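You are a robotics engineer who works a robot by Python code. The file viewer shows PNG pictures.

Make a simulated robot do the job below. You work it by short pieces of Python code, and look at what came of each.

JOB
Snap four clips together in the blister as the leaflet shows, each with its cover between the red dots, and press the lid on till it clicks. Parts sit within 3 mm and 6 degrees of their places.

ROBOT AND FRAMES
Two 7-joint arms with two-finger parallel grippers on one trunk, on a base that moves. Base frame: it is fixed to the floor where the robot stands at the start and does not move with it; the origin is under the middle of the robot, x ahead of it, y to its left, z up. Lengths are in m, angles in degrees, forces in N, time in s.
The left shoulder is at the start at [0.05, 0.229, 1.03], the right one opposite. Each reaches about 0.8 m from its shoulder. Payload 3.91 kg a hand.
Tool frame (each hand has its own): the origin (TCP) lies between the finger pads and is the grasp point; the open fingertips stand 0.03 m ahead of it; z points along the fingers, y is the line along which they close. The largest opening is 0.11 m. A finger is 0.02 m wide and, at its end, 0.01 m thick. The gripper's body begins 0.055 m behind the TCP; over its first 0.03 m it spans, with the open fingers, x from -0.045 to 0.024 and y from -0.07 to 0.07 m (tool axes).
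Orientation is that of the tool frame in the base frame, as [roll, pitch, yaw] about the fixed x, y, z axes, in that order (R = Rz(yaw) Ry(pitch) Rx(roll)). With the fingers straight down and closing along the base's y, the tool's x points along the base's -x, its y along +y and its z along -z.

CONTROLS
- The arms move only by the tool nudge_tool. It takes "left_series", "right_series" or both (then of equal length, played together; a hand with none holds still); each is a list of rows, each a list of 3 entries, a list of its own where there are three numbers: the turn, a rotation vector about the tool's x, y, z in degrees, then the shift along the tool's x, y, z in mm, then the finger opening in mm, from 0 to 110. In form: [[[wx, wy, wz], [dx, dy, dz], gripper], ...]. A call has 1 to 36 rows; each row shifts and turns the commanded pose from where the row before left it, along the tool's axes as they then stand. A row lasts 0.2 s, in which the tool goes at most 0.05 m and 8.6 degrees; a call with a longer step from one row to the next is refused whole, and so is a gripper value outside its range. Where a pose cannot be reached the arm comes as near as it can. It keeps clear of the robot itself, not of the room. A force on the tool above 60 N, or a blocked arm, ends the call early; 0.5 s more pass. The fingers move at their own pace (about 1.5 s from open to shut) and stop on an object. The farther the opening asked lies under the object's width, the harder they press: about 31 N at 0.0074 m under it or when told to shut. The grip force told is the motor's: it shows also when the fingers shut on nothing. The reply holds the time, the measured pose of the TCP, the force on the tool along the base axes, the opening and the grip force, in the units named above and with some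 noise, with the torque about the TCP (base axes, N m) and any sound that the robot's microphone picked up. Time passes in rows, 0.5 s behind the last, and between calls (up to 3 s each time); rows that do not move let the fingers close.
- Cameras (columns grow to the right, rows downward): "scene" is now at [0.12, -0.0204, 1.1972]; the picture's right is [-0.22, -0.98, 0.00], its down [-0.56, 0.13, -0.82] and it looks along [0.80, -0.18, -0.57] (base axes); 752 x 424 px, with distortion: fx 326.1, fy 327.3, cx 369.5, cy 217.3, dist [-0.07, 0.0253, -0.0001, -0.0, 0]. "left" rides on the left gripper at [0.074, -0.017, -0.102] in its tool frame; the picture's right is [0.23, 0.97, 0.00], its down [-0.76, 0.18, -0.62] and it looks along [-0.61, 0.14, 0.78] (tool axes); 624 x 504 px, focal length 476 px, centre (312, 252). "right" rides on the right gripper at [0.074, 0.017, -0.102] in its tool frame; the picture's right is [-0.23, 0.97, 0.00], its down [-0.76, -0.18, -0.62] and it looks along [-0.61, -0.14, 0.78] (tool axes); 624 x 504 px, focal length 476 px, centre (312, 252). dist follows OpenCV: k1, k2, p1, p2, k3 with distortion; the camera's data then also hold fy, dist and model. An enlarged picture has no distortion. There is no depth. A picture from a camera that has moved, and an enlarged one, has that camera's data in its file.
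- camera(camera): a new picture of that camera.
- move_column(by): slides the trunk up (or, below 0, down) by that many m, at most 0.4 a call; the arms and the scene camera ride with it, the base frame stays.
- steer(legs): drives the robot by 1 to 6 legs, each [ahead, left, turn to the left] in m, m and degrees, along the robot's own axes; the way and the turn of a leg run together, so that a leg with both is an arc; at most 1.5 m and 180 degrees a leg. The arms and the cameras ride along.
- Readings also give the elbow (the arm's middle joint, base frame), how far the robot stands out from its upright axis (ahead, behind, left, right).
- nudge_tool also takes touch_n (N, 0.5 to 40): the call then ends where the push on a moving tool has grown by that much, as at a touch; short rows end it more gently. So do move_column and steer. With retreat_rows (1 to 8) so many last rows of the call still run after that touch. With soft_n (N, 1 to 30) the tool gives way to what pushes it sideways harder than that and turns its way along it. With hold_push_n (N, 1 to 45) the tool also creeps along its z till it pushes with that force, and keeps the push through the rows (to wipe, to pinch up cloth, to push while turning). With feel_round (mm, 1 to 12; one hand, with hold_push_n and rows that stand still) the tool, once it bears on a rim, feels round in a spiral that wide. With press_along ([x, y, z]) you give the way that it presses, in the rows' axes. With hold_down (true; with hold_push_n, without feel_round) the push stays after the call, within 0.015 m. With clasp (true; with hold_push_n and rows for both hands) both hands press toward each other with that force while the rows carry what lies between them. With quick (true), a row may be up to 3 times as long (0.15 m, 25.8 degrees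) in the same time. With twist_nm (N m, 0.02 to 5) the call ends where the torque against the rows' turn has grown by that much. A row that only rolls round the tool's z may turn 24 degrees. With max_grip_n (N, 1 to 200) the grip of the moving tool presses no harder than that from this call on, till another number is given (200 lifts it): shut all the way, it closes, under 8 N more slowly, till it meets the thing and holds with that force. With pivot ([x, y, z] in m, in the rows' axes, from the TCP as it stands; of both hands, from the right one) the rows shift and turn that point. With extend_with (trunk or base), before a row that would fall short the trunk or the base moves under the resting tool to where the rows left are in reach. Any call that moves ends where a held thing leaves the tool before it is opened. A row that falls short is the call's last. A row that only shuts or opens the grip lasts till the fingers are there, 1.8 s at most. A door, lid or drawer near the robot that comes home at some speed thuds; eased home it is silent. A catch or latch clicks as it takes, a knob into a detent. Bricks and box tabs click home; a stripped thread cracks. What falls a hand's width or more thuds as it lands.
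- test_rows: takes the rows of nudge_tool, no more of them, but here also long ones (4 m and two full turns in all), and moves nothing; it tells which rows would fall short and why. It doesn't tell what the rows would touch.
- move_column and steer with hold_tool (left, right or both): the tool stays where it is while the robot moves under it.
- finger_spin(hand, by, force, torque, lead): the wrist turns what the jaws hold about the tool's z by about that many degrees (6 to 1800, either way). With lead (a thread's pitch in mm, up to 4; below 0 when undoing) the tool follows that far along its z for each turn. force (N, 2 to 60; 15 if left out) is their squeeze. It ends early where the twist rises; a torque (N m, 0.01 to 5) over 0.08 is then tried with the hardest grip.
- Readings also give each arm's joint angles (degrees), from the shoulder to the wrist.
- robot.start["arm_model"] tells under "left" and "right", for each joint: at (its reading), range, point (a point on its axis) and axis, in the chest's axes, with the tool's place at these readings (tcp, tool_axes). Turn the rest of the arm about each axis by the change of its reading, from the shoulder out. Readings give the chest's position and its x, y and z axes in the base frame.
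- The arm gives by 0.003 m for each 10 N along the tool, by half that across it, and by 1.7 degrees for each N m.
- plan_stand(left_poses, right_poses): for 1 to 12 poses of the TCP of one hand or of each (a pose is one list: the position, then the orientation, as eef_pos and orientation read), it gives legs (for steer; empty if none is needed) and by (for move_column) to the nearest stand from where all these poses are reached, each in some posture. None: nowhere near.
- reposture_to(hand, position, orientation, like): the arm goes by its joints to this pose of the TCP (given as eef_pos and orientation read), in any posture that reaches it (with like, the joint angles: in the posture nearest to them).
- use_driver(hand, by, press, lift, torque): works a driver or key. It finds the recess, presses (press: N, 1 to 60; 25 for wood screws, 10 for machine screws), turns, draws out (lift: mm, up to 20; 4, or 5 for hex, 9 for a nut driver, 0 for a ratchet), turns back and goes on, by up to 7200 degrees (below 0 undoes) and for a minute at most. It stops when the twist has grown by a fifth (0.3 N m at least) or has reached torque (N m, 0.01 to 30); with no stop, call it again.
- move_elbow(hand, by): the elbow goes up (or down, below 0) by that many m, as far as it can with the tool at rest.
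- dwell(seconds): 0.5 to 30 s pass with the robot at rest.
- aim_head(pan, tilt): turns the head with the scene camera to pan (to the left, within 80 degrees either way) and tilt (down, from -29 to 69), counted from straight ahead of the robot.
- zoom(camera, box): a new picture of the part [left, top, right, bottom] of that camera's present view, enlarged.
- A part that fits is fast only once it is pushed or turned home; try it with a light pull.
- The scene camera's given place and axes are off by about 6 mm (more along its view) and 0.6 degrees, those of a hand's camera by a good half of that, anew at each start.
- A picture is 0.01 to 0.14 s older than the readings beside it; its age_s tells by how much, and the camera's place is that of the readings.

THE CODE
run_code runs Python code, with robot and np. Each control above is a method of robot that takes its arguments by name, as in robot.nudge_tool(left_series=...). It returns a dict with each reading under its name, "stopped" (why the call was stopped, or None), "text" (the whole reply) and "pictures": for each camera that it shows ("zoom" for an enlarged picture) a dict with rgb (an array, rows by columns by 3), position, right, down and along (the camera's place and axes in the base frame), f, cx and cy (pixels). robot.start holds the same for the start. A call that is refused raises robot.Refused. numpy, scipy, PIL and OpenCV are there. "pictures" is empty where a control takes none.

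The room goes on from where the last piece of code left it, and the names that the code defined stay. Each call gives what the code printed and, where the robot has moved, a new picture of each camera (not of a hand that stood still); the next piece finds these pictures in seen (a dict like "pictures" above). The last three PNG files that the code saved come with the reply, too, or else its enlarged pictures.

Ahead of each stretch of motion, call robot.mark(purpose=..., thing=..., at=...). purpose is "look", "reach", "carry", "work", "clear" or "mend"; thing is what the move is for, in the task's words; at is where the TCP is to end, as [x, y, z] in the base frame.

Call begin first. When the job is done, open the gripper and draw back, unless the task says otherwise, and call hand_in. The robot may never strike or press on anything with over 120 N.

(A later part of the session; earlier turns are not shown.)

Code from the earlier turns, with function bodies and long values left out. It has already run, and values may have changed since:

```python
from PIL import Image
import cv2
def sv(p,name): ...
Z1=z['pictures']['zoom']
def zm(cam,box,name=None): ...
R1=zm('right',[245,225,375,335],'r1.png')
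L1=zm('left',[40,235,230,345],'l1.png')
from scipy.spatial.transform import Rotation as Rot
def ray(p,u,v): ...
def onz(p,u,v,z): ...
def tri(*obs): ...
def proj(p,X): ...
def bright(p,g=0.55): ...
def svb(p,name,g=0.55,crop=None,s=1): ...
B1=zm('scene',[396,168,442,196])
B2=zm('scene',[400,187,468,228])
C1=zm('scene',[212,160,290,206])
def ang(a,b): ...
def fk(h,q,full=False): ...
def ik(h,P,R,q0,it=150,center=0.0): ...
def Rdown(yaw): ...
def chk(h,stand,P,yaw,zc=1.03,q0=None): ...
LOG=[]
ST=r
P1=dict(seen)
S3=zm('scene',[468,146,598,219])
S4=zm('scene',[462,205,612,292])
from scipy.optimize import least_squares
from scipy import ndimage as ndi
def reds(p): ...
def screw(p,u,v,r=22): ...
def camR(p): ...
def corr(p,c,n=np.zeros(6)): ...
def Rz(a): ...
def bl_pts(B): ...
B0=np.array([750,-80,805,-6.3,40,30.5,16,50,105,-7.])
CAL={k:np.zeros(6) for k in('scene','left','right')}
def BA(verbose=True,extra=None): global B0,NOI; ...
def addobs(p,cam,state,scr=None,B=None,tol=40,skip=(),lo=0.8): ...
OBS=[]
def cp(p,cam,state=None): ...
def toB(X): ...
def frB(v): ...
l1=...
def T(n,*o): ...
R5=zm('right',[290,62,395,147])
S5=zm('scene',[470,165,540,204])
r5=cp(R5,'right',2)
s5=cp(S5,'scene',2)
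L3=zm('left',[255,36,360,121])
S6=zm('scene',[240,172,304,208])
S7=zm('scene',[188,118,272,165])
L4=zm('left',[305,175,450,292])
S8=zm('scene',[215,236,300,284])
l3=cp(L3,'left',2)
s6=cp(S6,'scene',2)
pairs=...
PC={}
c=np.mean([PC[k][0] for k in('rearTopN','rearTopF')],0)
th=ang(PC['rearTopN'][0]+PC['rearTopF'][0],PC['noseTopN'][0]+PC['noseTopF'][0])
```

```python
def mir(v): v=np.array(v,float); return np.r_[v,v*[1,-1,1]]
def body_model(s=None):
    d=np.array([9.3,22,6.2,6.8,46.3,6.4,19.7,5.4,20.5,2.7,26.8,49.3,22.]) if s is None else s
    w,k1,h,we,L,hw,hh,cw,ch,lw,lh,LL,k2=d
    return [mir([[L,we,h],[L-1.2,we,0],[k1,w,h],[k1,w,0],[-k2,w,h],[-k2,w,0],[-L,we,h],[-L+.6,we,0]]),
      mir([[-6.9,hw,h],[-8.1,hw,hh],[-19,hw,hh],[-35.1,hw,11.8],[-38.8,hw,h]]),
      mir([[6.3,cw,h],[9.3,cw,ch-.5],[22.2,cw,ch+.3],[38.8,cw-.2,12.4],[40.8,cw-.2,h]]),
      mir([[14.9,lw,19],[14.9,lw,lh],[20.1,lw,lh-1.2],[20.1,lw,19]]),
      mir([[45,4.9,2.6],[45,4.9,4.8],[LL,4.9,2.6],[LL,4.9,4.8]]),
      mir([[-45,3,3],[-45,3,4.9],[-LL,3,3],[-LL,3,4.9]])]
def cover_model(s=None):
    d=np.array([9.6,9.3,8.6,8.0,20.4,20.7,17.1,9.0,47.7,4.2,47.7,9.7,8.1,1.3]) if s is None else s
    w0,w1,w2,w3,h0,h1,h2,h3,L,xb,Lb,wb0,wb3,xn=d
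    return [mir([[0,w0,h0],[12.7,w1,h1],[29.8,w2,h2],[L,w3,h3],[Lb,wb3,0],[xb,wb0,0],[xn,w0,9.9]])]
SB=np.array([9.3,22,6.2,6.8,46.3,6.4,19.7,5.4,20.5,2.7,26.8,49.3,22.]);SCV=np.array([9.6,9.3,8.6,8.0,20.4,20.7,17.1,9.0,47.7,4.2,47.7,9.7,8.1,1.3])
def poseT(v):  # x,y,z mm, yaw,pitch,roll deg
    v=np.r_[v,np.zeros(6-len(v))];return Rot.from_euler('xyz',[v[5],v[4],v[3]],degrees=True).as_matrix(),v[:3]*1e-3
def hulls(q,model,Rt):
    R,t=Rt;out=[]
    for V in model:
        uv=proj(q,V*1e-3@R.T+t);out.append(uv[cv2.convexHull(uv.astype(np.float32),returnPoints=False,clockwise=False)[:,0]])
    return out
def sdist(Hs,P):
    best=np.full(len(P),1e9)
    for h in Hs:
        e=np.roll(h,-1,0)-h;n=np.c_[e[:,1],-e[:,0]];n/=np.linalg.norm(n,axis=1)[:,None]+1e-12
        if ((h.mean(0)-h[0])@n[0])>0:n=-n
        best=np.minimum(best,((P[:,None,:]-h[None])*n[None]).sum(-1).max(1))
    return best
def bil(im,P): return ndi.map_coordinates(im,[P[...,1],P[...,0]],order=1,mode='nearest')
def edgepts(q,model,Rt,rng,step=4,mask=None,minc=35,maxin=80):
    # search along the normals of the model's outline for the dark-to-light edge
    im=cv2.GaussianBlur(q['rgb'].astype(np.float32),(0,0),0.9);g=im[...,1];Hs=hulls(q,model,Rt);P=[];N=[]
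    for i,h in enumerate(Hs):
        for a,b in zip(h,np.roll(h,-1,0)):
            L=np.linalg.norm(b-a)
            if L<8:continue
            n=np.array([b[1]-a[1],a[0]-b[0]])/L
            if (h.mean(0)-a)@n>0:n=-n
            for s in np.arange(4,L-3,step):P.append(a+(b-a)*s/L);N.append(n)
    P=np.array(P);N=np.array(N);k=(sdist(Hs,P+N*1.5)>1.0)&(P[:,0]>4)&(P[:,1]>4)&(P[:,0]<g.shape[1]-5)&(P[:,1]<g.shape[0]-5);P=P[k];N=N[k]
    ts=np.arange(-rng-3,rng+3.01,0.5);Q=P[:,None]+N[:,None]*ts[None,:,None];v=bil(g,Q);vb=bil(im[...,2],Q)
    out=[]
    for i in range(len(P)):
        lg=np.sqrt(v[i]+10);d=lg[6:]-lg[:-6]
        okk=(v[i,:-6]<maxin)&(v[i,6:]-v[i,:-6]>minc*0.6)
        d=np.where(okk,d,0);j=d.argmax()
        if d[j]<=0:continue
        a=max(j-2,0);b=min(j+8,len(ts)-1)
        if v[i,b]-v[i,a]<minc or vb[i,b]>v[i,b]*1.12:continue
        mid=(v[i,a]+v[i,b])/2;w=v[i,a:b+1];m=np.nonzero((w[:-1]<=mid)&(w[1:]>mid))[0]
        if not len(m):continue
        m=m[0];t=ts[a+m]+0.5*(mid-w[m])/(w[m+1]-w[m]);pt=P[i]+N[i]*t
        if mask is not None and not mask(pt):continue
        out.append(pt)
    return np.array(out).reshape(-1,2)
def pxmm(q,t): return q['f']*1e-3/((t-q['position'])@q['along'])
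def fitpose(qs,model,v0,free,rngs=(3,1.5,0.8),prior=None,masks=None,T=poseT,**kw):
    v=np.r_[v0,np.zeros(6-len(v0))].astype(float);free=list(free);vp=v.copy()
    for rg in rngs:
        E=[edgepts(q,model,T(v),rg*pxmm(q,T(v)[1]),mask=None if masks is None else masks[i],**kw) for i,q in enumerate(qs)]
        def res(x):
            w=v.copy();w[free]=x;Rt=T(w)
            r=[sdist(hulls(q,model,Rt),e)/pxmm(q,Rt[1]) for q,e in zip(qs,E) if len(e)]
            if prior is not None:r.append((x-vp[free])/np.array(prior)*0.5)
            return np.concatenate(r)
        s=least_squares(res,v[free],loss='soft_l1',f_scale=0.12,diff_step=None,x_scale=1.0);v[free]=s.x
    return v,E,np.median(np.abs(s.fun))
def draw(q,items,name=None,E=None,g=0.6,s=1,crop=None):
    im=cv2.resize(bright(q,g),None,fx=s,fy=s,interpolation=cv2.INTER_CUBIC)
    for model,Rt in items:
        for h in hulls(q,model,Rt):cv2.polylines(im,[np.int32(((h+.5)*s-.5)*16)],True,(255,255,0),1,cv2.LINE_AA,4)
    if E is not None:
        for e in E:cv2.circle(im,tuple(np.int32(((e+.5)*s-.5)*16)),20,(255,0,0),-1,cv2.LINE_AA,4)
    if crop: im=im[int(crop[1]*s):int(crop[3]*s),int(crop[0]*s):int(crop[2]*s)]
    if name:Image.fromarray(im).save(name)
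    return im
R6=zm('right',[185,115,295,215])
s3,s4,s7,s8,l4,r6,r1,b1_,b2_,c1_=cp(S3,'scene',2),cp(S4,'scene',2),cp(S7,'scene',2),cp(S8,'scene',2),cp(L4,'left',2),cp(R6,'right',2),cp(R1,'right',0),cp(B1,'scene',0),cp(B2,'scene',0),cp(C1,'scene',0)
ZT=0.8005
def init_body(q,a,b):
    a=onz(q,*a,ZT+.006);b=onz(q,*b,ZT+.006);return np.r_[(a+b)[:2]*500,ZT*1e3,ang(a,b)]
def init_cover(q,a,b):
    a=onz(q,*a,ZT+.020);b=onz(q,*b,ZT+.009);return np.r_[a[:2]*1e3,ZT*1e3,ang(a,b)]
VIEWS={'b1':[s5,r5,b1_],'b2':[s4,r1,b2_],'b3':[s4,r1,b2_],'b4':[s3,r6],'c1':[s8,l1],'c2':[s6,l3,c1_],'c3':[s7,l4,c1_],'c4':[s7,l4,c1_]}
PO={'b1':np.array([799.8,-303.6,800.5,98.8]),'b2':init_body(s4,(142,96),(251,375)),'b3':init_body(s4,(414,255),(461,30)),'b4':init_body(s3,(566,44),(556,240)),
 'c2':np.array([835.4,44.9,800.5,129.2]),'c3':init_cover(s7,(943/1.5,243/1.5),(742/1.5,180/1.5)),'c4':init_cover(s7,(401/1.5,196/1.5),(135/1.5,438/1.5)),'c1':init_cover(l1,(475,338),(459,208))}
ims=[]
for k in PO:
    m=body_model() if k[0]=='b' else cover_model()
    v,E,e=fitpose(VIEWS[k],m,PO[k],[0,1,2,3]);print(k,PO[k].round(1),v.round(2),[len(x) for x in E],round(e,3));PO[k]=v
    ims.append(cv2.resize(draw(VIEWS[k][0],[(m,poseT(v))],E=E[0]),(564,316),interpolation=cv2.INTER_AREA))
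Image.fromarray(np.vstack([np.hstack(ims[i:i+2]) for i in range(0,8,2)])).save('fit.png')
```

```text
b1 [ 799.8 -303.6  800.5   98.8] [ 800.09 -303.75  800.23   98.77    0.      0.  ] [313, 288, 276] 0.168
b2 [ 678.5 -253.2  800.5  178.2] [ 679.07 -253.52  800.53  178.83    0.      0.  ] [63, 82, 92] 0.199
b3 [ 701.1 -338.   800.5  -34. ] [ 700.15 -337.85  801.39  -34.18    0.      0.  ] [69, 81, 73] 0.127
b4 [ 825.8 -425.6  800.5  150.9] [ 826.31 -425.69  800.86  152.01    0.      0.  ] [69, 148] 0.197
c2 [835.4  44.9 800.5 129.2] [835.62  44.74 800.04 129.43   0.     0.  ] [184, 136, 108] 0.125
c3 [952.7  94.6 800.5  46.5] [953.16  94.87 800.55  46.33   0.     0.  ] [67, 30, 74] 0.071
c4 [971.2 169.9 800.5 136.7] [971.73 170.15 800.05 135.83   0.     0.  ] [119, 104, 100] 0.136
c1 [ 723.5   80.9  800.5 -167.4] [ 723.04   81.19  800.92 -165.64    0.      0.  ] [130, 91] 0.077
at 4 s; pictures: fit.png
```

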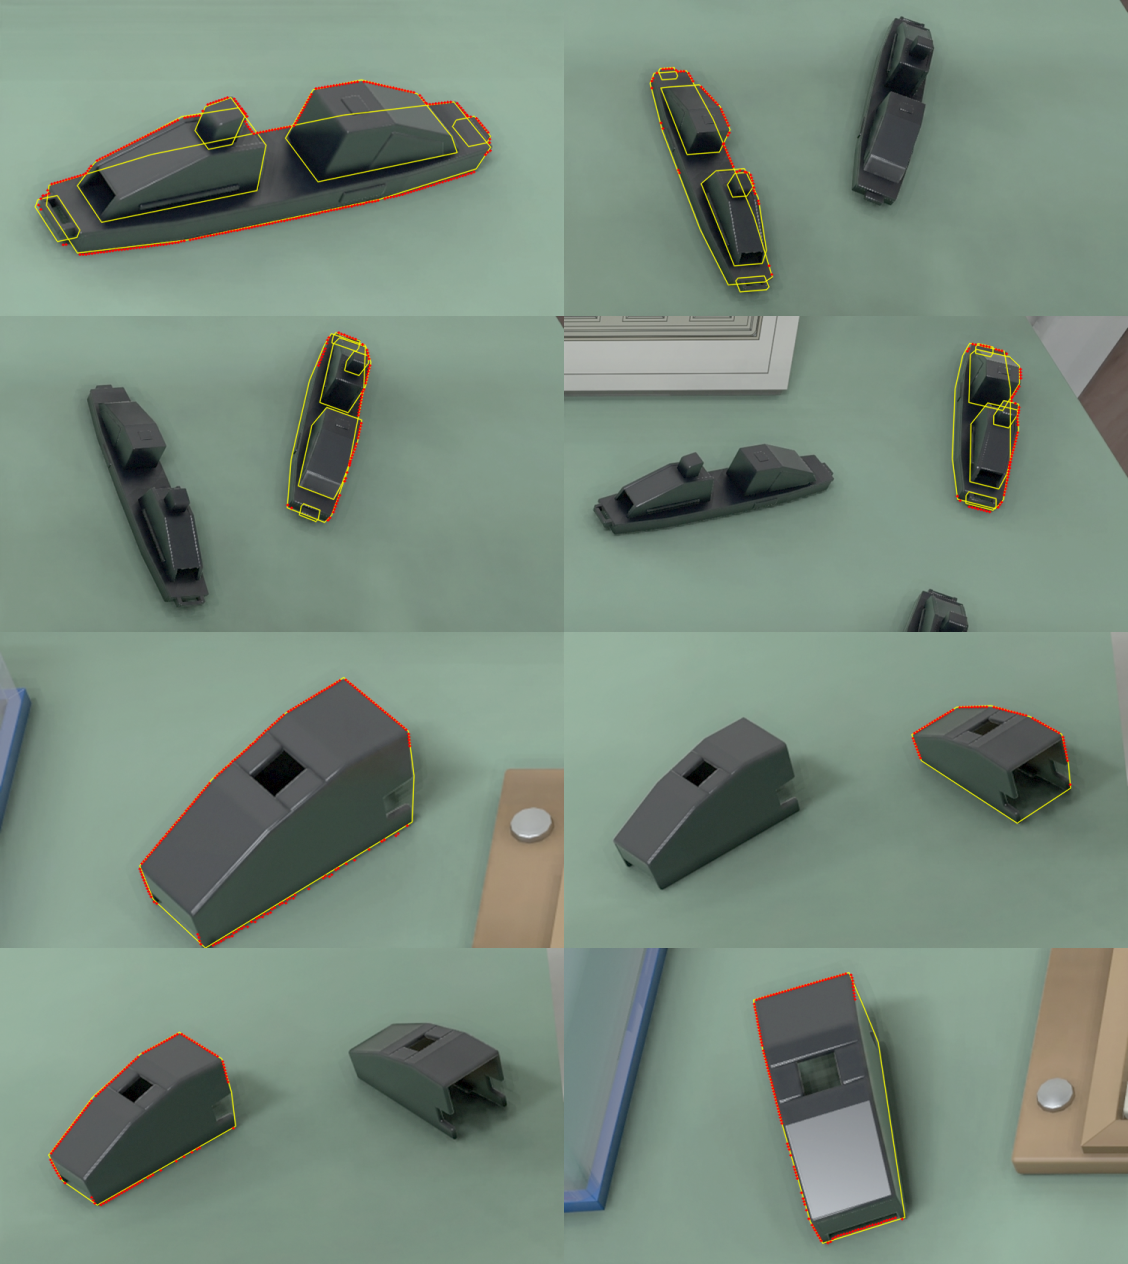

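```python
def refine(kind,modelf,s0):
    ks=[k for k in PO if k[0]==kind];s=s0.copy()
    for it in range(2):
        E={k:[edgepts(q,modelf(s),poseT(PO[k]),0.9*pxmm(q,poseT(PO[k])[1]),minc=16) for q in VIEWS[k]] for k in ks}
        def res(x):
            m=modelf(x[:len(s)]);r=[(x[:len(s)]-s0)*0.3]
            for i,k in enumerate(ks):
                Rt=poseT(x[len(s)+4*i:len(s)+4*i+4])
                r+=[sdist(hulls(q,m,Rt),e)/pxmm(q,Rt[1]) for q,e in zip(VIEWS[k],E[k])]
            return np.concatenate(r)
        o=least_squares(res,np.r_[s,np.concatenate([PO[k][:4] for k in ks])],loss='soft_l1',f_scale=0.12);s=o.x[:len(s)]
        for i,k in enumerate(ks):PO[k][:4]=o.x[len(s)+4*i:len(s)+4*i+4]
    print(s.round(2),np.median(np.abs(o.fun)));return s
SB2=refine('b',body_model,SB);SCV2=refine('c',cover_model,SCV)
for k in PO:print(k,PO[k].round(2))
S9=zm('scene',[75,160,285,285]);sv(S9,'s9.png')
L5=zm('left',[350,0,600,180]);svb(L5,'l5.png',0.9,s=1.3)
sc1=cp(P1['scene'],'scene',2);lf=cp(P1['left'],'left',2)
T('leaf bl',(sc1,275,162),(lf,297,159),(cp(Z1,'scene',0),137,408))
T('leaf br',(sc1,521,161),(cp(P1['right'],'right',2),310,169),(cp(Z1,'scene',0),640,382))
```

```text
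[ 8.9  21.73  6.94  6.81 46.37  6.33 20.03  5.63 19.89  2.77 27.44 49.37 26.3 ] 0.1409197210897944
[ 9.54  9.27  8.83  8.24 20.58 20.77 16.59  8.51 47.95  4.28 46.87  9.64  8.43  1.48] 0.09121425020435064
b1 [ 800.05 -303.75  800.04   98.84    0.      0.  ]
b2 [ 678.72 -253.46  800.44  178.75    0.      0.  ]
b3 [ 699.92 -337.63  801.47  -34.09    0.      0.  ]
b4 [ 825.83 -425.21  801.35  151.73    0.      0.  ]
c2 [835.3   44.81 800.21 129.31   0.     0.  ]
c3 [953.2   94.95 800.6   46.09   0.     0.  ]
c4 [971.79 170.11 799.91 135.42   0.     0.  ]
c1 [ 722.85   81.19  800.79 -165.4     0.      0.  ]
leaf bl [130.3 158.3  -7.2] [1.02, 0.34, 0.79]
leaf br [ 133.9 -261.8   -7.4] [1.76, 1.39, 1.23]
at 4 s; pictures: s9.png, l5.png
```

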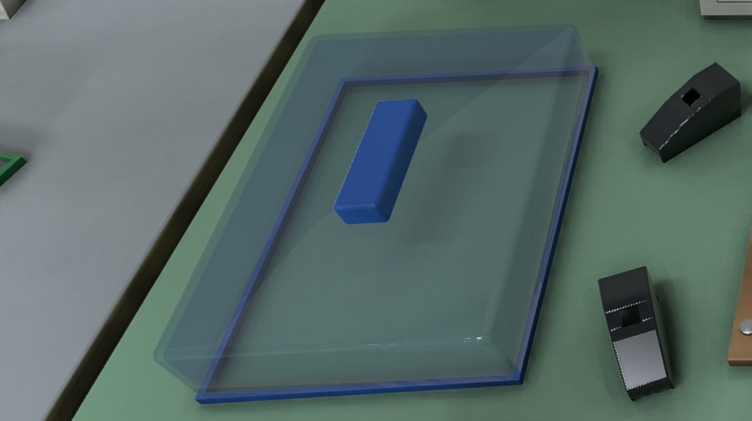

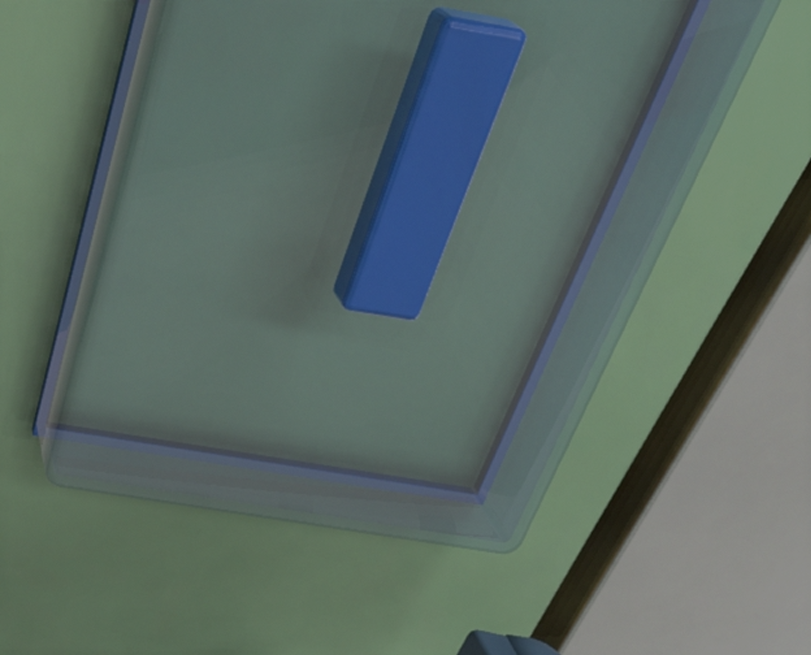

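```python
from scipy.interpolate import CubicSpline
from scipy.spatial.transform import Slerp
MB=body_model(np.array([9.1,22,6.6,6.8,46.35,6.35,19.9,5.55,20.1,2.75,27.2,49.35,25.]));MC=cover_model(SCV2)
def meas(r,h): return Rot.from_euler('xyz',r[h+'_orientation'],degrees=True).as_matrix(),np.array(r[h+'_eef_pos'],float)
CMD={h:meas(ST,h) for h in('left','right')};GR={'left':110.,'right':110.}
def bez(ctrl,s):
    c=np.array(ctrl,float)
    while len(c)>1:c=c[:-1]*(1-s)+c[1:]*s
    return c[0]
def rounded(pts,rad):
    pts=[np.array(p,float) for p in pts];out=[pts[0]]
    for i in range(1,len(pts)-1):
        a,b,c=pts[i-1:i+2];la=np.linalg.norm(a-b);lc=np.linalg.norm(c-b)
        ra=min(rad,la*(0.8 if i==1 else .5));rc=min(rad,lc*(0.8 if i==len(pts)-2 else .5))
        out+=[bez([b+(a-b)/la*ra,b,b+(c-b)/lc*rc],s) for s in np.linspace(0,1,15)]
    out.append(pts[-1]);return np.array(out)
def ease(t,a=0.3):
    t=np.clip(t,0,1);v=1/(1-a)
    return np.where(t<a,v*t*t/(2*a),np.where(t>1-a,1-v*(1-t)**2/(2*a),v*(t-a/2)))
def plan(h,pts,R1=None,grip=None,n=None,vmax=0.04,wmax=7.5,rad=0.04,rw=(0,1),gw=(0,1),nmin=2):
    R0,p0=CMD[h];R1=R0 if R1 is None else R1;C=rounded([p0]+list(pts),rad)
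    s=np.r_[0,np.cumsum(np.linalg.norm(np.diff(C,axis=0),axis=1))];rv=Rot.from_matrix(R0.T@R1).as_rotvec()
    g0=GR[h];g1=g0 if grip is None else grip
    for N in ([n] if n else range(nmin,80)):
        t=np.arange(1,N+1)/N;u=ease(t)*s[-1]
        P=np.stack([np.interp(u,s,C[:,i]) for i in range(3)],1);w=ease((t-rw[0])/(rw[1]-rw[0]),0.2)
        if n or (np.diff(np.r_[0,u]).max()<=vmax and np.diff(np.r_[0,w]).max()*np.degrees(np.linalg.norm(rv))<=wmax):break
    G=g0+(g1-g0)*np.clip((t-gw[0])/(gw[1]-gw[0]),0,1)
    return [(R0@Rot.from_rotvec(rv*wi).as_matrix(),p,g) for wi,p,g in zip(w,P,G)]
def rows(h,seq):
    R,p=CMD[h];out=[]
    for R1,p1,g in seq:
        out.append([np.degrees(Rot.from_matrix(R.T@R1).as_rotvec()).round(4).tolist(),(R.T@(p1-p)*1e3).round(3).tolist(),round(float(g),2)]);R,p=R1,p1
    return out
def hyaw(R): return np.degrees(np.arctan2(-R[1,0],-R[0,0]))
NS=[3]
def go(left=None,right=None,test=False,**kw):
    global LAST
    a={h+'_series':rows(h,s) for h,s in(('left',left),('right',right)) if s}
    if test: print(robot.test_rows(**a)['text']);return
    r=robot.nudge_tool(**a,**kw);LAST=r;NS[0]+=1;LOG.append(r)
    print('t',r['clock'],'rows',len(left or right),'stopped:',r['stopped'],[l for l in r['text'].split('\n') if not l.startswith(('left_','right_','clock','trunk','robot x','stands','chest','head'))])
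    for h,s in(('left',left),('right',right)):
        if s:
            CMD[h]=s[-1][:2];GR[h]=s[-1][2];R,p=meas(r,h)
            print(h,'pos',p,'err mm',((p-CMD[h][1])*1e3).round(1),'rot err',np.degrees(Rot.from_matrix(R@CMD[h][0].T).as_rotvec()).round(2),'F',r[h+'_force'],'T',r[h+'_wrist_torque'],'open',r[h+'_opening'],r[h+'_gripper_force'],'q',r[h+'_joint angles'])
    return r
def partpt(k,x,z): R,t=poseT(PO[k]);P=t+R@[x*1e-3,0,0];P[2]=z;return P
GX=-15.5;CX=10.5
pR=partpt('b2',GX,ZT+.075);pL=partpt('c4',CX,ZT+.085)
sl=plan('left',[pL+[0,0,.09],pL],Rdown(PO['c4'][3]),grip=36,rw=(0,.9),rad=.08)
sr=plan('right',[pR+[0,0,.08],pR],Rdown(PO['b2'][3]-180),grip=30,n=len(sl),rad=.08)
print(len(sl));go(sl,sr,test=True)
for s in sl[::3]:print(toB(s[1]).round(0),round(hyaw(s[0])))
```

```text
27
every row is in reach
[  6. 144. 272.] -6
[ 17. 153. 265.] 6
[ 43. 172. 249.] 27
[ 80. 199. 227.] 49
[117. 227. 205.] 71
[154. 253. 179.] 93
[180. 273. 139.] 115
[188. 279.  99.] 131
[188. 279.  77.] 135
at 4 s; pictures: scene
```

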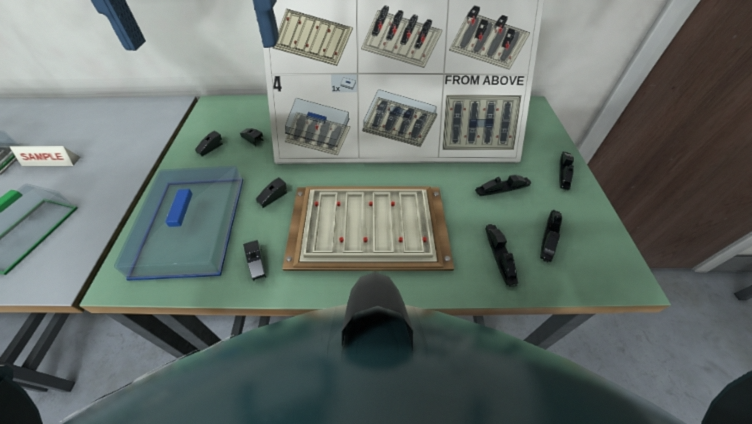

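```python
robot.mark(purpose='reach',thing='first clip body (right hand), first cover (left hand)',at=pR.tolist())
r=go(sl,sr)
```

```text
t 9.5 rows 27 stopped: None ["left joints allow a turn about the tool's z of: [160.0, -190.0]", "right joints allow a turn about the tool's z of: [290.0, -60.0]"]
left pos [0.9647 0.1768 0.8837] err mm [ 0.4 -0.7 -1.8] rot err [-0.07  0.07  0.18] F [-0.3, 0.5, 0.0] T [-0.01, 0.02, -0.02] open 0.036 0.1 q [107.4, 37.3, -113.2, 68.3, -72.5, 83.9, -10.8]
right pos [ 0.6946 -0.2547  0.8758] err mm [ 0.4 -0.9  0.3] rot err [-0.1   0.   -0.25] F [0.3, -0.3, 0.2] T [-0.02, 0.01, 0.0] open 0.0301 0.1 q [119.5, 48.5, -115.9, 126.9, -76.2, 76.6, -112.7]
at 10 s; pictures: scene, right, left
```

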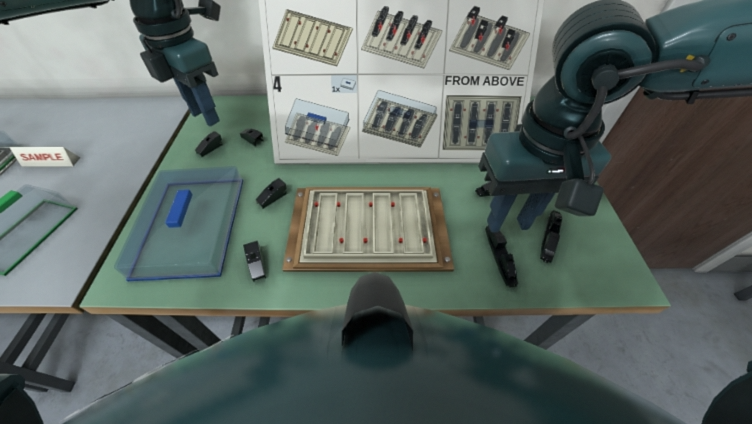

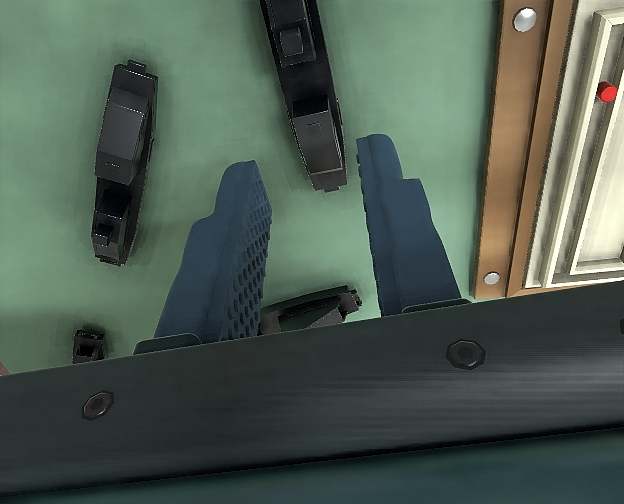

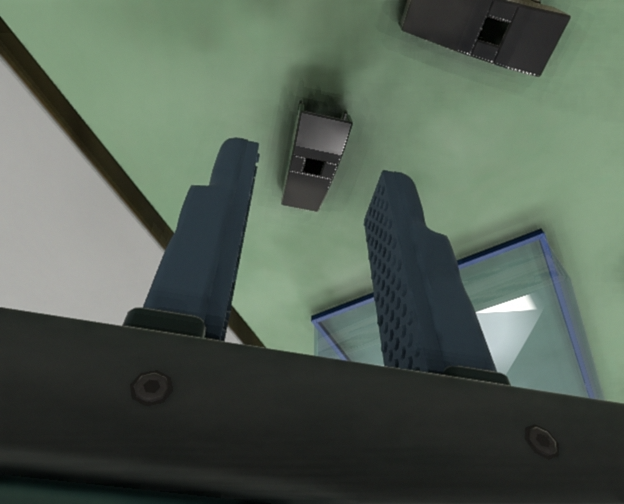

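```python
st=NS[0]
Ra=zm('right',[150,0,420,218]);Rb=zm('right',[470,0,624,124]);Rc=zm('right',[450,190,624,330]);Rd=zm('right',[10,50,290,276])
La=zm('left',[215,70,435,248]);Lb=zm('left',[385,0,585,160])
Sa=zm('scene',[455,185,585,292]);Sb=zm('scene',[278,178,460,280])
full=seen['right']
for p,n in((Rb,'Rb'),(Rc,'Rc')): print(n,proj(cp(p,'right'),bl_pts(B0)).round(0).tolist())
for k,p,c in(('b2',Ra,'right'),('b3',Rd,'right'),('c4',La,'left'),('c3',Lb,'left')):
    m=MB if k[0]=='b' else MC
    v,E,e=fitpose([cp(p,c)],m,PO[k],[0,1,3],minc=16);print(k,(v-PO[k]).round(2),len(E[0]),e)
def fing(op): return [mir2 for mir2 in (np.array([[x,s*y,z] for x in(-10,10) for y in(op/2,op/2+10) for z in(5,30)]) for s in(1,-1))]
a=draw(cp(Ra,'right'),[(MB,poseT(PO['b2'])),(fing(30.1),meas(LAST,'right'))],s=1.2)
b=draw(cp(La,'left'),[(MC,poseT(PO['c4'])),(fing(36),meas(LAST,'left'))],s=1.2)
Image.fromarray(np.hstack([a,b])).save('a.png')
draw(cp(Sa,'scene'),[(MB,poseT(PO['b2'])),(fing(30.1),meas(LAST,'right'))],'b.png',s=1.5);
```

```text
Rb [[2006.0, 816.0], [1649.0, 853.0], [2018.0, 210.0], [1579.0, 266.0], [1142.0, 905.0], [810.0, 939.0], [962.0, 345.0], [561.0, 396.0], [2070.0, 955.0], [95.0, 1145.0], [3253.0, -326.0], [234.0, 105.0]]
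Rc [[1847.0, 42.0], [1531.0, 74.0], [1857.0, -494.0], [1469.0, -445.0], [1082.0, 120.0], [788.0, 150.0], [923.0, -375.0], [568.0, -330.0], [1904.0, 164.0], [155.0, 333.0], [2951.0, -969.0], [279.0, -587.0]]
b2 [-2.49 -0.3   0.   -0.12  0.    0.  ] 189 0.1577550581124517
b3 [-1.47 -0.12  0.   -0.41  0.    0.  ] 242 0.28346960653372266
c4 [-3.73  0.85  0.    0.96  0.    0.  ] 170 0.38094450764929066
c3 [-2.63  0.87  0.    0.22  0.    0.  ] 196 0.02772909014549304
at 10 s; pictures: a.png, b.png
```

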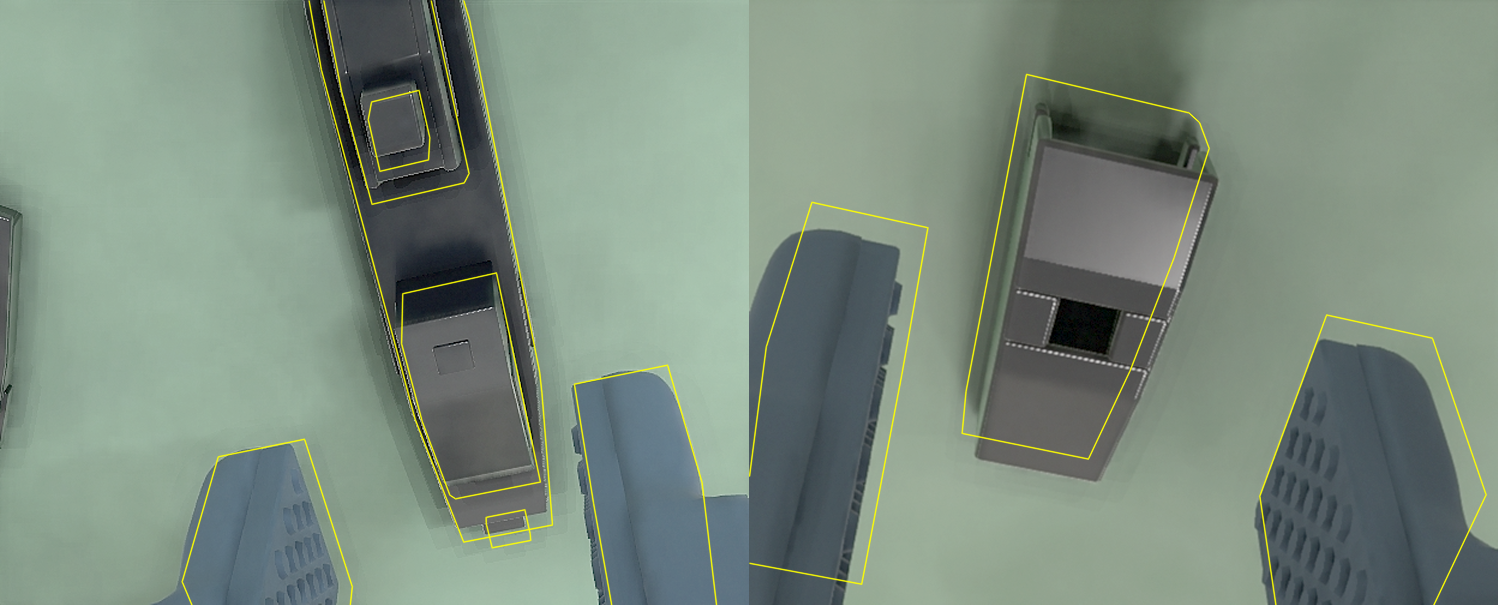

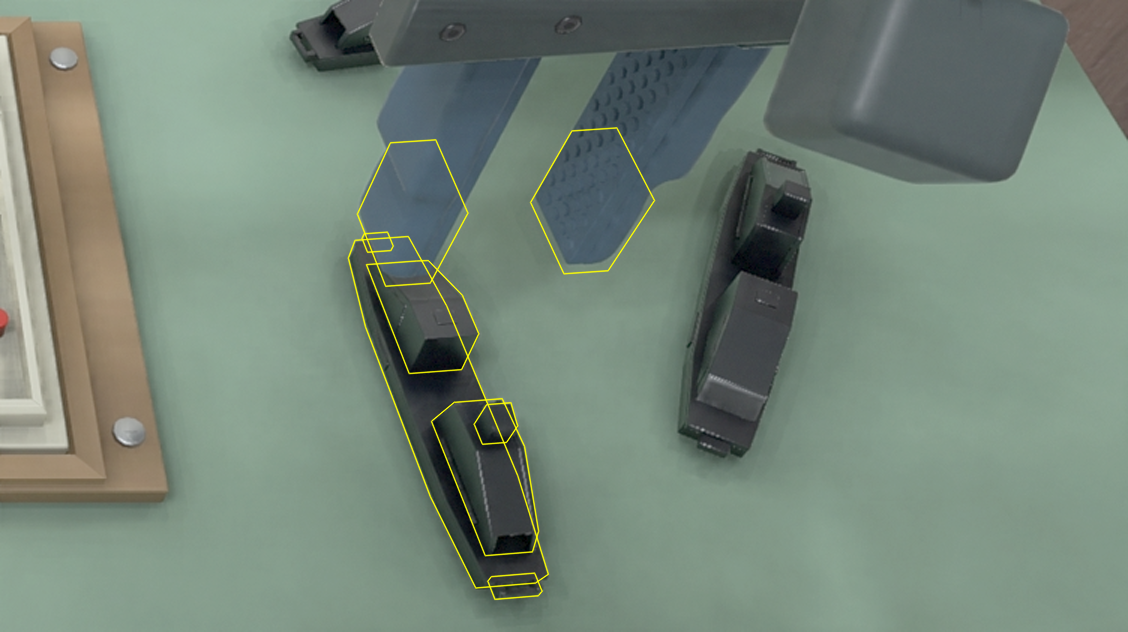

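```python
def assoc(q,model,Rt,E):
    R,t=Rt;best=np.full(len(E),1e9);A=np.zeros((len(E),3));Bv=A.copy()
    for V in model:
        uv=proj(q,V*1e-3@R.T+t);ix=cv2.convexHull(uv.astype(np.float32),returnPoints=False,clockwise=False)[:,0];h=uv[ix]
        e=np.roll(h,-1,0)-h;n=np.c_[e[:,1],-e[:,0]];n/=np.linalg.norm(n,axis=1)[:,None]+1e-12
        if((h.mean(0)-h[0])@n[0])>0:n=-n
        D=((E[:,None]-h[None])*n[None]).sum(-1);j=D.argmax(1);d=D.max(1);k=d<best
        best[k]=d[k];A[k]=V[ix[j[k]]];Bv[k]=V[ix[(j[k]+1)%len(ix)]]
    return A*1e-3,Bv*1e-3
def lineres(q,Rt,A,Bv,E):
    R,t=Rt;a=proj(q,A@R.T+t);b=proj(q,Bv@R.T+t);e=b-a
    return (e[:,0]*(E[:,1]-a[:,1])-e[:,1]*(E[:,0]-a[:,0]))/np.linalg.norm(e,axis=1)/pxmm(q,t)
POBS=[]
def mdl(k): return MB if k[0] in'bB' else MC
def addpart(k,p,cam,state,mask=None,free=(0,1,3),rngs=(3,1.5,.8)):
    q=cp(p,cam,state);v,E,e=fitpose([q],mdl(k),PO[k],free,minc=16,masks=None if mask is None else[mask],rngs=rngs);E=E[0]
    d=np.abs(sdist(hulls(q,mdl(k),poseT(v)),E))/pxmm(q,poseT(v)[1]);E=E[d<.6];E=E[::max(1,len(E)//60)]
    A,Bv=assoc(q,mdl(k),poseT(v),E);POBS.append(dict(k=k,p=p,cam=cam,state=(state,cam),E=E,A=A,B=Bv));return (v-PO[k])[:4].round(1),len(E),round(e,2)
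for k,p,c,s in [('b1',S5,'scene',2),('b1',R5,'right',2),('b1',B1,'scene',0),('b2',S4,'scene',2),('b2',R1,'right',0),('b2',B2,'scene',0),('b3',S4,'scene',2),('b3',R1,'right',0),('b3',B2,'scene',0),
  ('b4',S3,'scene',2),('b4',R6,'right',2),('c1',S8,'scene',2),('c1',L1,'left',0),('c2',S6,'scene',2),('c2',L3,'left',2),('c2',C1,'scene',0),('c3',S7,'scene',2),('c3',L4,'left',2),('c3',C1,'scene',0),('c4',S7,'scene',2),('c4',L4,'left',2),('c4',C1,'scene',0),
  ('b2',Ra,'right',st),('b3',Rd,'right',st),('c4',La,'left',st),('c3',Lb,'left',st),('b3',Sa,'scene',st)]:
    addpart(k,p,c,s)
print(addobs(Sb,'scene',st,{0:(93,65),1:(652,65),2:(45,331),3:(699,331)}))
OBS.append(dict(p=Rb,cam='right',state=(st,'right'),o={11:np.array(screw(Rb,222,80,r=70)[:2])}))
OBS.append(dict(p=Rc,cam='right',state=(st,'right'),o={9:np.array(screw(Rc,149,316,r=45)[:2])}));print(OBS[-2]['o'],OBS[-1]['o'],reds(Rb))
ZTm=[800.5];FOBS=[];FP=np.array([9.,0.5,29.])
def BA2(verbose=True):
    global B0,NOI,FP
    sts=sorted({o['state'] for o in OBS+POBS+FOBS},key=str);cams=['scene','left','right'];ks=sorted({o['k'] for o in POBS});n0=28+6*len(sts)
    def unp(x):
        B=x[:10];zt=x[n0];PP={}
        for i,k in enumerate(ks):
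            a=x[n0+4+4*i:n0+8+4*i];PP[k]=np.array([a[0],a[1],a[3],a[2],0,0])
        return B,{c:x[10+6*i:16+6*i] for i,c in enumerate(cams)},{s:x[28+6*i:34+6*i] for i,s in enumerate(sts)},zt,x[n0+1:n0+4],PP
    def res(x,pr=False):
        B,C,N,zt,fp,PP=unp(x);P=bl_pts(B);r=[]
        for o in OBS:
            q=corr(o['p'],C[o['cam']],N[o['state']]);ids=sorted(o['o'])
            if not ids:continue
            e=(proj(q,P[ids])-np.array([o['o'][i] for i in ids]))*((P[ids]-q['position'])@q['along'])[:,None]/q['f']*1000
            if pr and np.abs(e).max()>.3:print('dots',o['state'],ids,np.abs(e).max(1).round(2))
            r.append(e.ravel()/0.15)
        for o in POBS:
            q=corr(o['p'],C[o['cam']],N[o['state']]);e=lineres(q,poseT(PP[o['k']]),o['A'],o['B'],o['E'])
            if pr and np.median(np.abs(e))>.25:print('part',o['k'],o['state'],np.median(np.abs(e)).round(2))
            r.append(e/0.2*np.sqrt(8/len(e)))
        for o in FOBS: r.append(o['fn'](C,N,fp,pr))
        for k in ks:
            if k[0] in'bc':r.append([(PP[k][2]-zt)/.15])
        r.append([(B[2]-zt-12.5)/.5]);r.append((fp-[9,.5,29])/[1.5,1,1])
        for c in cams:r.append(C[c]/(np.array([3.5,3.5,5,.4,.4,.4])*(1 if c=='scene' else .6)))
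        for s in sts:r.append(N[s]/np.array([.6,.6,.6,.1,.1,.1]))
        return np.concatenate(r)
    x0=np.r_[B0,np.concatenate([CAL[c] for c in cams]),np.concatenate([NOI.get(s,np.zeros(6)) for s in sts]),ZTm[0],FP,np.concatenate([PO[k][[0,1,3,2]] for k in ks])]
    s=least_squares(res,x0,loss='soft_l1',f_scale=2.0,max_nfev=15);B0,C,NOI,ZTm[0],FP,PP=unp(s.x);CAL.update(C);PO.update(PP)
    sd=np.sqrt(np.diag(np.linalg.inv(s.jac.T@s.jac)))
    if verbose:
        res(s.x,True);print('B',B0.round(2),'sd',sd[:4].round(2),'table',round(ZTm[0],2),'FP',FP.round(2))
        for i,c in enumerate(cams):print(c,C[c].round(2),sd[10+6*i:16+6*i].round(2))
import time;t0=time.time();BA2();print(time.time()-t0)
for s in NOI:print(s,NOI[s].round(2))
for k in PO:print(k,PO[k].round(2))
```

```text
[0, 1, 2, 3, 4, 5, 6, 7, 8, 9, 10, 11]
{11: array([223.697 ,  80.9744])} {9: array([148.7471, 318.2834])} [[ 552.4215  372.055  5201.    ]]
part c4 (4, 'left') 0.26
B [746.14 -79.89 813.16  -6.1   40.19  32.06  16.27  58.13 105.42  -6.28] sd [0.58 0.55 1.53 0.08] table 800.63 FP [ 9.   0.5 29. ]
scene [ -0.35   1.44 -10.23   0.51   0.03  -0.09] [0.88 1.17 1.34 0.07 0.07 0.08]
left [-0.78 -1.59  1.38 -0.14 -0.1  -0.2 ] [0.76 1.19 1.32 0.13 0.11 0.1 ]
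right [-0.01  1.48 -1.32 -0.03  0.05 -0.39] [0.87 1.2  1.4  0.1  0.09 0.09]
10.070034742355347
(0, 'left') [ 0.06  0.25 -0.1   0.06  0.01  0.06]
(0, 'right') [-0.31  0.19  0.57 -0.01  0.01 -0.05]
(0, 'scene') [-0.23  0.01  0.36 -0.    0.03 -0.  ]
(1, 'scene') [-0.33 -0.09  0.01 -0.01 -0.03 -0.03]
(2, 'left') [-0.04 -0.25 -0.4  -0.06 -0.06  0.04]
(2, 'right') [-0.1   0.   -0.91 -0.03  0.06  0.01]
(2, 'scene') [-0.11  0.03 -0.04  0.01 -0.03  0.02]
(4, 'left') [ 0.12 -0.01  0.38  0.01 -0.04 -0.09]
(4, 'right') [ 0.49 -0.2   0.33  0.01 -0.06  0.09]
(4, 'scene') [ 0.49  0.07 -0.32  0.    0.    0.01]
b1 [ 798.99 -304.02  800.6    98.84    0.      0.  ]
b2 [ 677.96 -254.22  800.64  178.88    0.      0.  ]
b3 [ 700.06 -338.95  800.79  -34.05    0.      0.  ]
b4 [ 825.57 -426.15  800.54  151.64    0.      0.  ]
c2 [833.91  44.43 800.59 129.42   0.     0.  ]
c3 [952.28  94.95 800.67  46.45   0.     0.  ]
c4 [969.94 170.15 800.6  135.96   0.     0.  ]
c1 [ 721.73   80.73  800.64 -165.26    0.      0.  ]
at 10 s; pictures: none, as the robot has not moved
```

```python
Rf=zm('right',[205,110,415,280]);Lf=zm('left',[215,110,435,288]);Sf=zm('scene',[480,190,560,235])
a=draw(cp(Rf,'right',st),[(fing(30.1),meas(LAST,'right'))],'a.png',s=1.8,g=.7)
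b=draw(cp(Lf,'left',st),[(fing(36),meas(LAST,'left'))],'b.png',s=1.8,g=.7)
c=draw(cp(Sf,'scene',st),[],'c.png',s=1.5,g=.7)
```

```text
at 10 s; pictures: a.png, b.png, c.png
```

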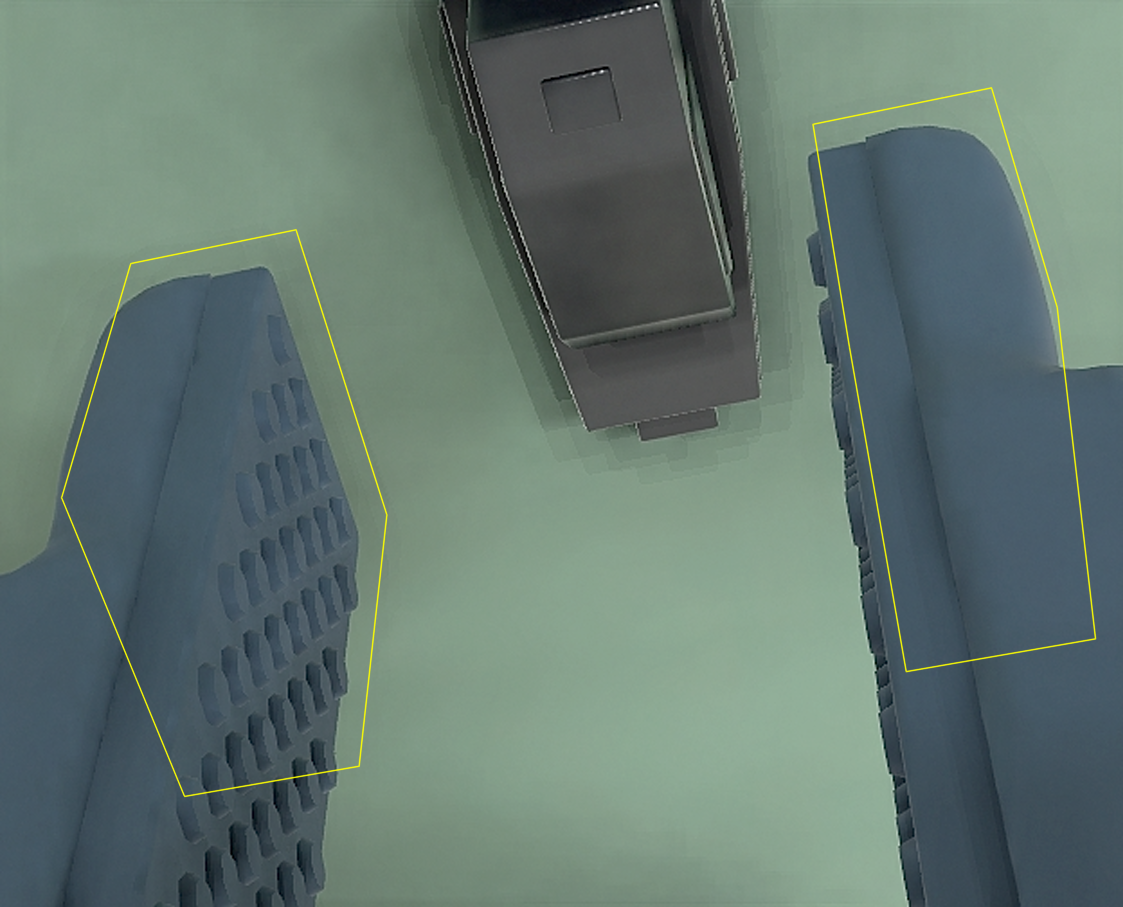

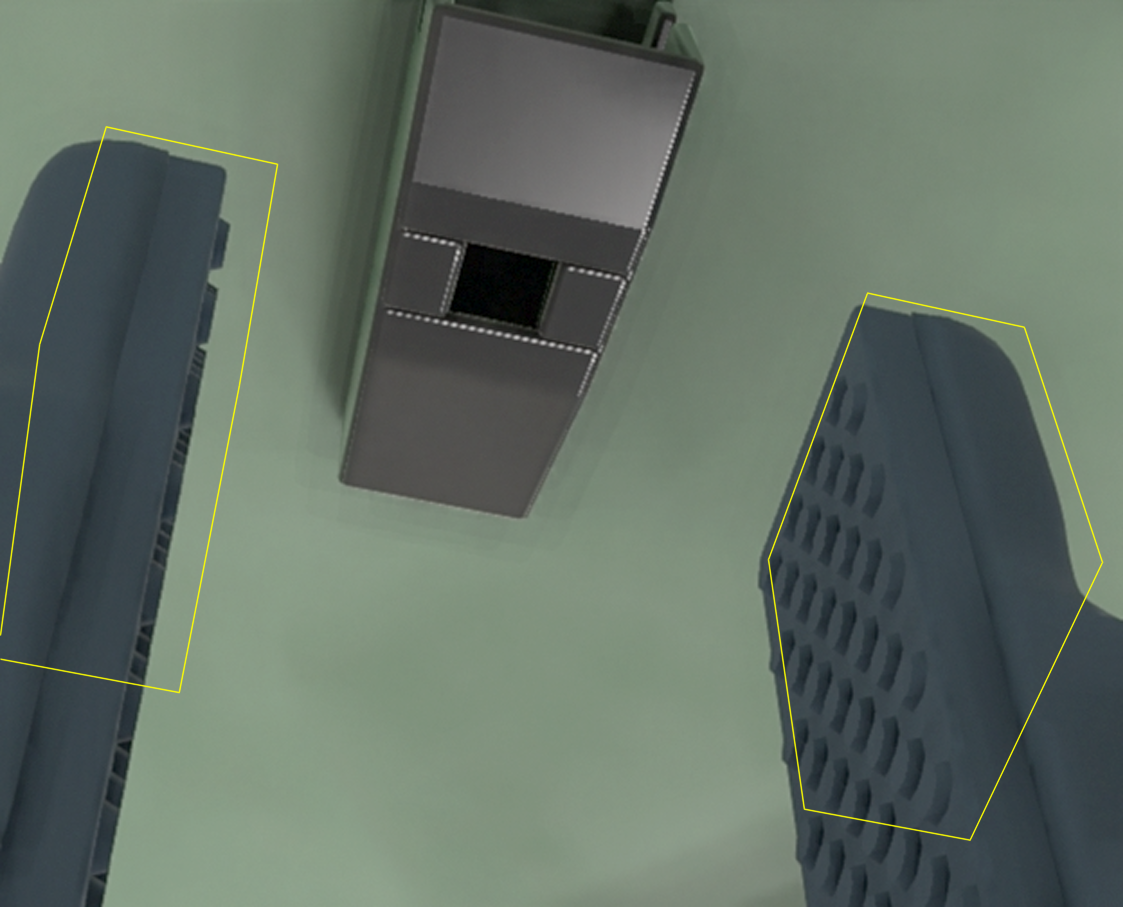

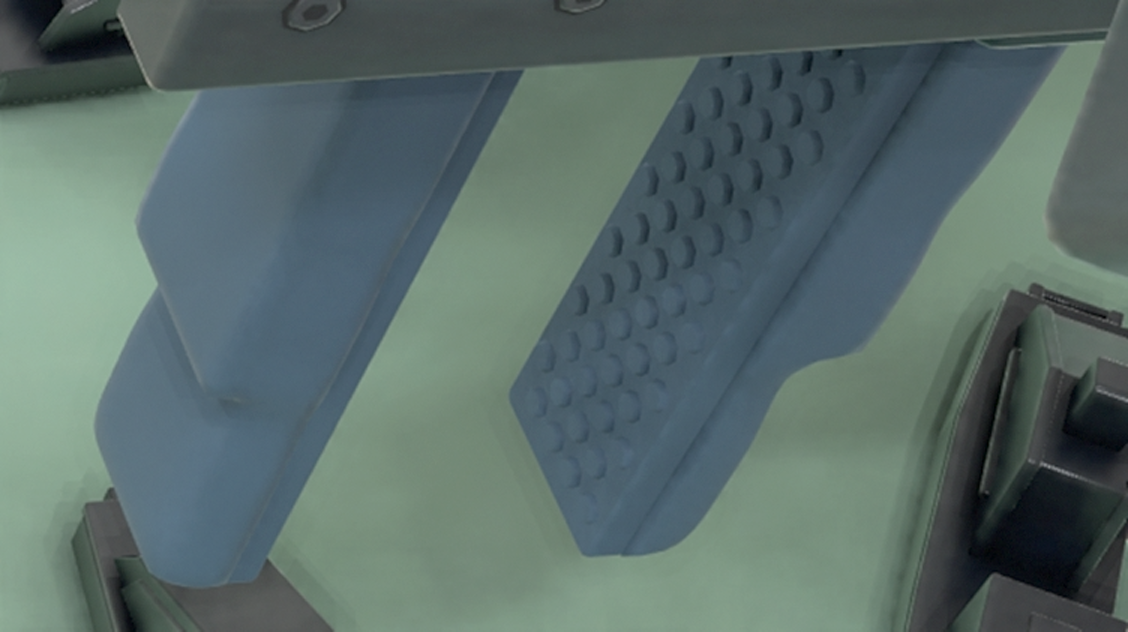

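```python
def addfing(p,cam,state,hand,r,pts,s=1,sig=0.25):
    R,t=meas(r,hand);op=r[hand+'_opening']*1e3;uv=np.array([[(a[2]+.5)/s-.5,(a[3]+.5)/s-.5] for a in pts]);sx=np.array([a[0] for a in pts]);sy=np.array([a[1] for a in pts])
    def fn(C,N,fp,pr):
        X=np.c_[sx*fp[0],sy*(op/2+fp[1]),0*sx+fp[2]]*1e-3@R.T+t
        if cam==hand:q=corr(p,C[cam])
        else:q=corr(p,C[cam],N[(state,cam)]);X=X+N[(state,hand)][:3]*1e-3
        e=(proj(q,X)-uv)/pxmm(q,X[0])
        if pr and np.abs(e).max()>.3:print('fing',cam,state,e.round(2).ravel())
        return e.ravel()/sig
    FOBS.append(dict(state=(state,cam),fn=fn))
    if cam!=hand:FOBS.append(dict(state=(state,hand),fn=lambda *a:np.zeros(0)))
FOBS.clear()
addfing(Rf,'right',st,'right',LAST,[(1,-1,268,266),(-1,-1,358,535),(1,1,808,155)],1.8)
addfing(Lf,'left',st,'left',LAST,[(1,-1,227,168),(1,1,857,304),(-1,1,760,565)],1.8)
addfing(Sf,'scene',st,'right',LAST,[(1,-1,586,556),(-1,-1,508,396),(1,1,252,582)],1.5)
addfing(P1['right'],'right',2,'right',ST,[(1,-1,135,185),(-1,-1,159,231),(1,1,493,109)],1,.5)
addfing(P1['left'],'left',2,'left',ST,[(1,-1,128,114),(1,1,498,194),(-1,1,470,240)],1,.5)
BA2()
for s in NOI:print(s,NOI[s].round(2))
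for k in PO:print(k,PO[k].round(2))
```

```text
part c4 (4, 'left') 0.26
fing left 4 [0.55 0.19 0.19 0.19 0.25 0.  ]
fing right 2 [ 0.4  -0.95  0.66 -0.56  0.17 -0.48]
fing left 2 [-1.56 -0.71 -2.02 -0.87 -1.5  -0.37]
B [745.84 -79.38 813.24  -6.15  40.17  32.03  16.27  58.09 105.38  -6.28] sd [0.41 0.39 0.97 0.07] table 800.72 FP [ 9.6   0.82 28.92]
scene [ -1.3    1.46 -10.3    0.49   0.07  -0.06] [0.7  0.85 0.9  0.07 0.07 0.07]
left [ 0.56 -1.44  1.8  -0.12 -0.2  -0.2 ] [0.36 0.62 0.9  0.12 0.11 0.09]
right [ 1.14  1.22 -1.79 -0.02  0.01 -0.37] [0.28 0.6  0.85 0.1  0.09 0.08]
(0, 'left') [ 0.1   0.23 -0.1   0.08  0.01  0.05]
(0, 'right') [-0.25  0.15  0.46 -0.02  0.01 -0.07]
(0, 'scene') [-0.22  0.23  0.4  -0.01  0.03 -0.01]
(1, 'scene') [-0.21 -0.05  0.    0.   -0.04 -0.03]
(2, 'left') [-0.27 -0.48 -0.22 -0.07 -0.04  0.04]
(2, 'right') [-0.16 -0.17 -1.01 -0.06  0.08 -0.  ]
(2, 'scene') [-0.16 -0.05 -0.07  0.01 -0.03  0.02]
(4, 'left') [ 0.4   0.59  0.55  0.06 -0.06 -0.11]
(4, 'right') [ 0.4  -0.38  0.17 -0.08 -0.06  0.06]
(4, 'scene') [ 0.42 -0.06 -0.32  0.    0.01  0.01]
b1 [ 798.5  -303.48  800.68   98.8     0.      0.  ]
b2 [ 677.55 -253.58  800.75  178.83    0.      0.  ]
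b3 [ 699.59 -338.34  800.88  -34.11    0.      0.  ]
b4 [ 824.98 -425.63  800.62  151.58    0.      0.  ]
c2 [833.66  44.8  800.65 129.37   0.     0.  ]
c3 [951.85  95.14 800.75  46.36   0.     0.  ]
c4 [969.54 170.22 800.7  135.89   0.     0.  ]
c1 [ 721.59   81.2   800.71 -165.32    0.      0.  ]
at 10 s; pictures: none, as the robot has not moved
```

```python
def truepose(r,h,st):
    R,p=meas(r,h);n=NOI.get((st,h),np.zeros(6));Rn=Rot.from_rotvec(np.radians(n[3:])).as_matrix()
    c=p+R@[0.074,0.017 if h=='right' else -0.017,-0.102]
    return Rn@R,c+n[:3]*1e-3+Rn@(p-c)
ZT=ZTm[0]*1e-3
for h in CMD: CMD[h]=truepose(LAST,h,st)
def hold(seq,g,n=1): return seq+[(seq[-1][0],seq[-1][1],g)]*n
pG=partpt('b2',GX,ZT+.0405);print(pG,CMD['right'][1])
robot.mark(purpose='reach',thing='first clip body',at=pG.tolist())
r=go(right=hold(plan('right',[pG],Rdown(PO['b2'][3]-180),grip=24,vmax=.012),0))
```

```text
[ 0.6931 -0.2539  0.8412] [ 0.6951 -0.2551  0.8761]
t 11.4 rows 6 stopped: None ["right joints allow a turn about the tool's z of: [290.0, -60.0]"]
right pos [ 0.6934 -0.2534  0.8392] err mm [ 0.3  0.5 -2. ] rot err [ 0.2  -0.    0.27] F [0.2, 0.1, -0.8] T [0.04, -0.01, 0.0] open 0.0117 31.0 q [114.9, 48.3, -118.1, 127.9, -82.2, 72.8, -111.0]
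at 11 s; pictures: scene, right
```

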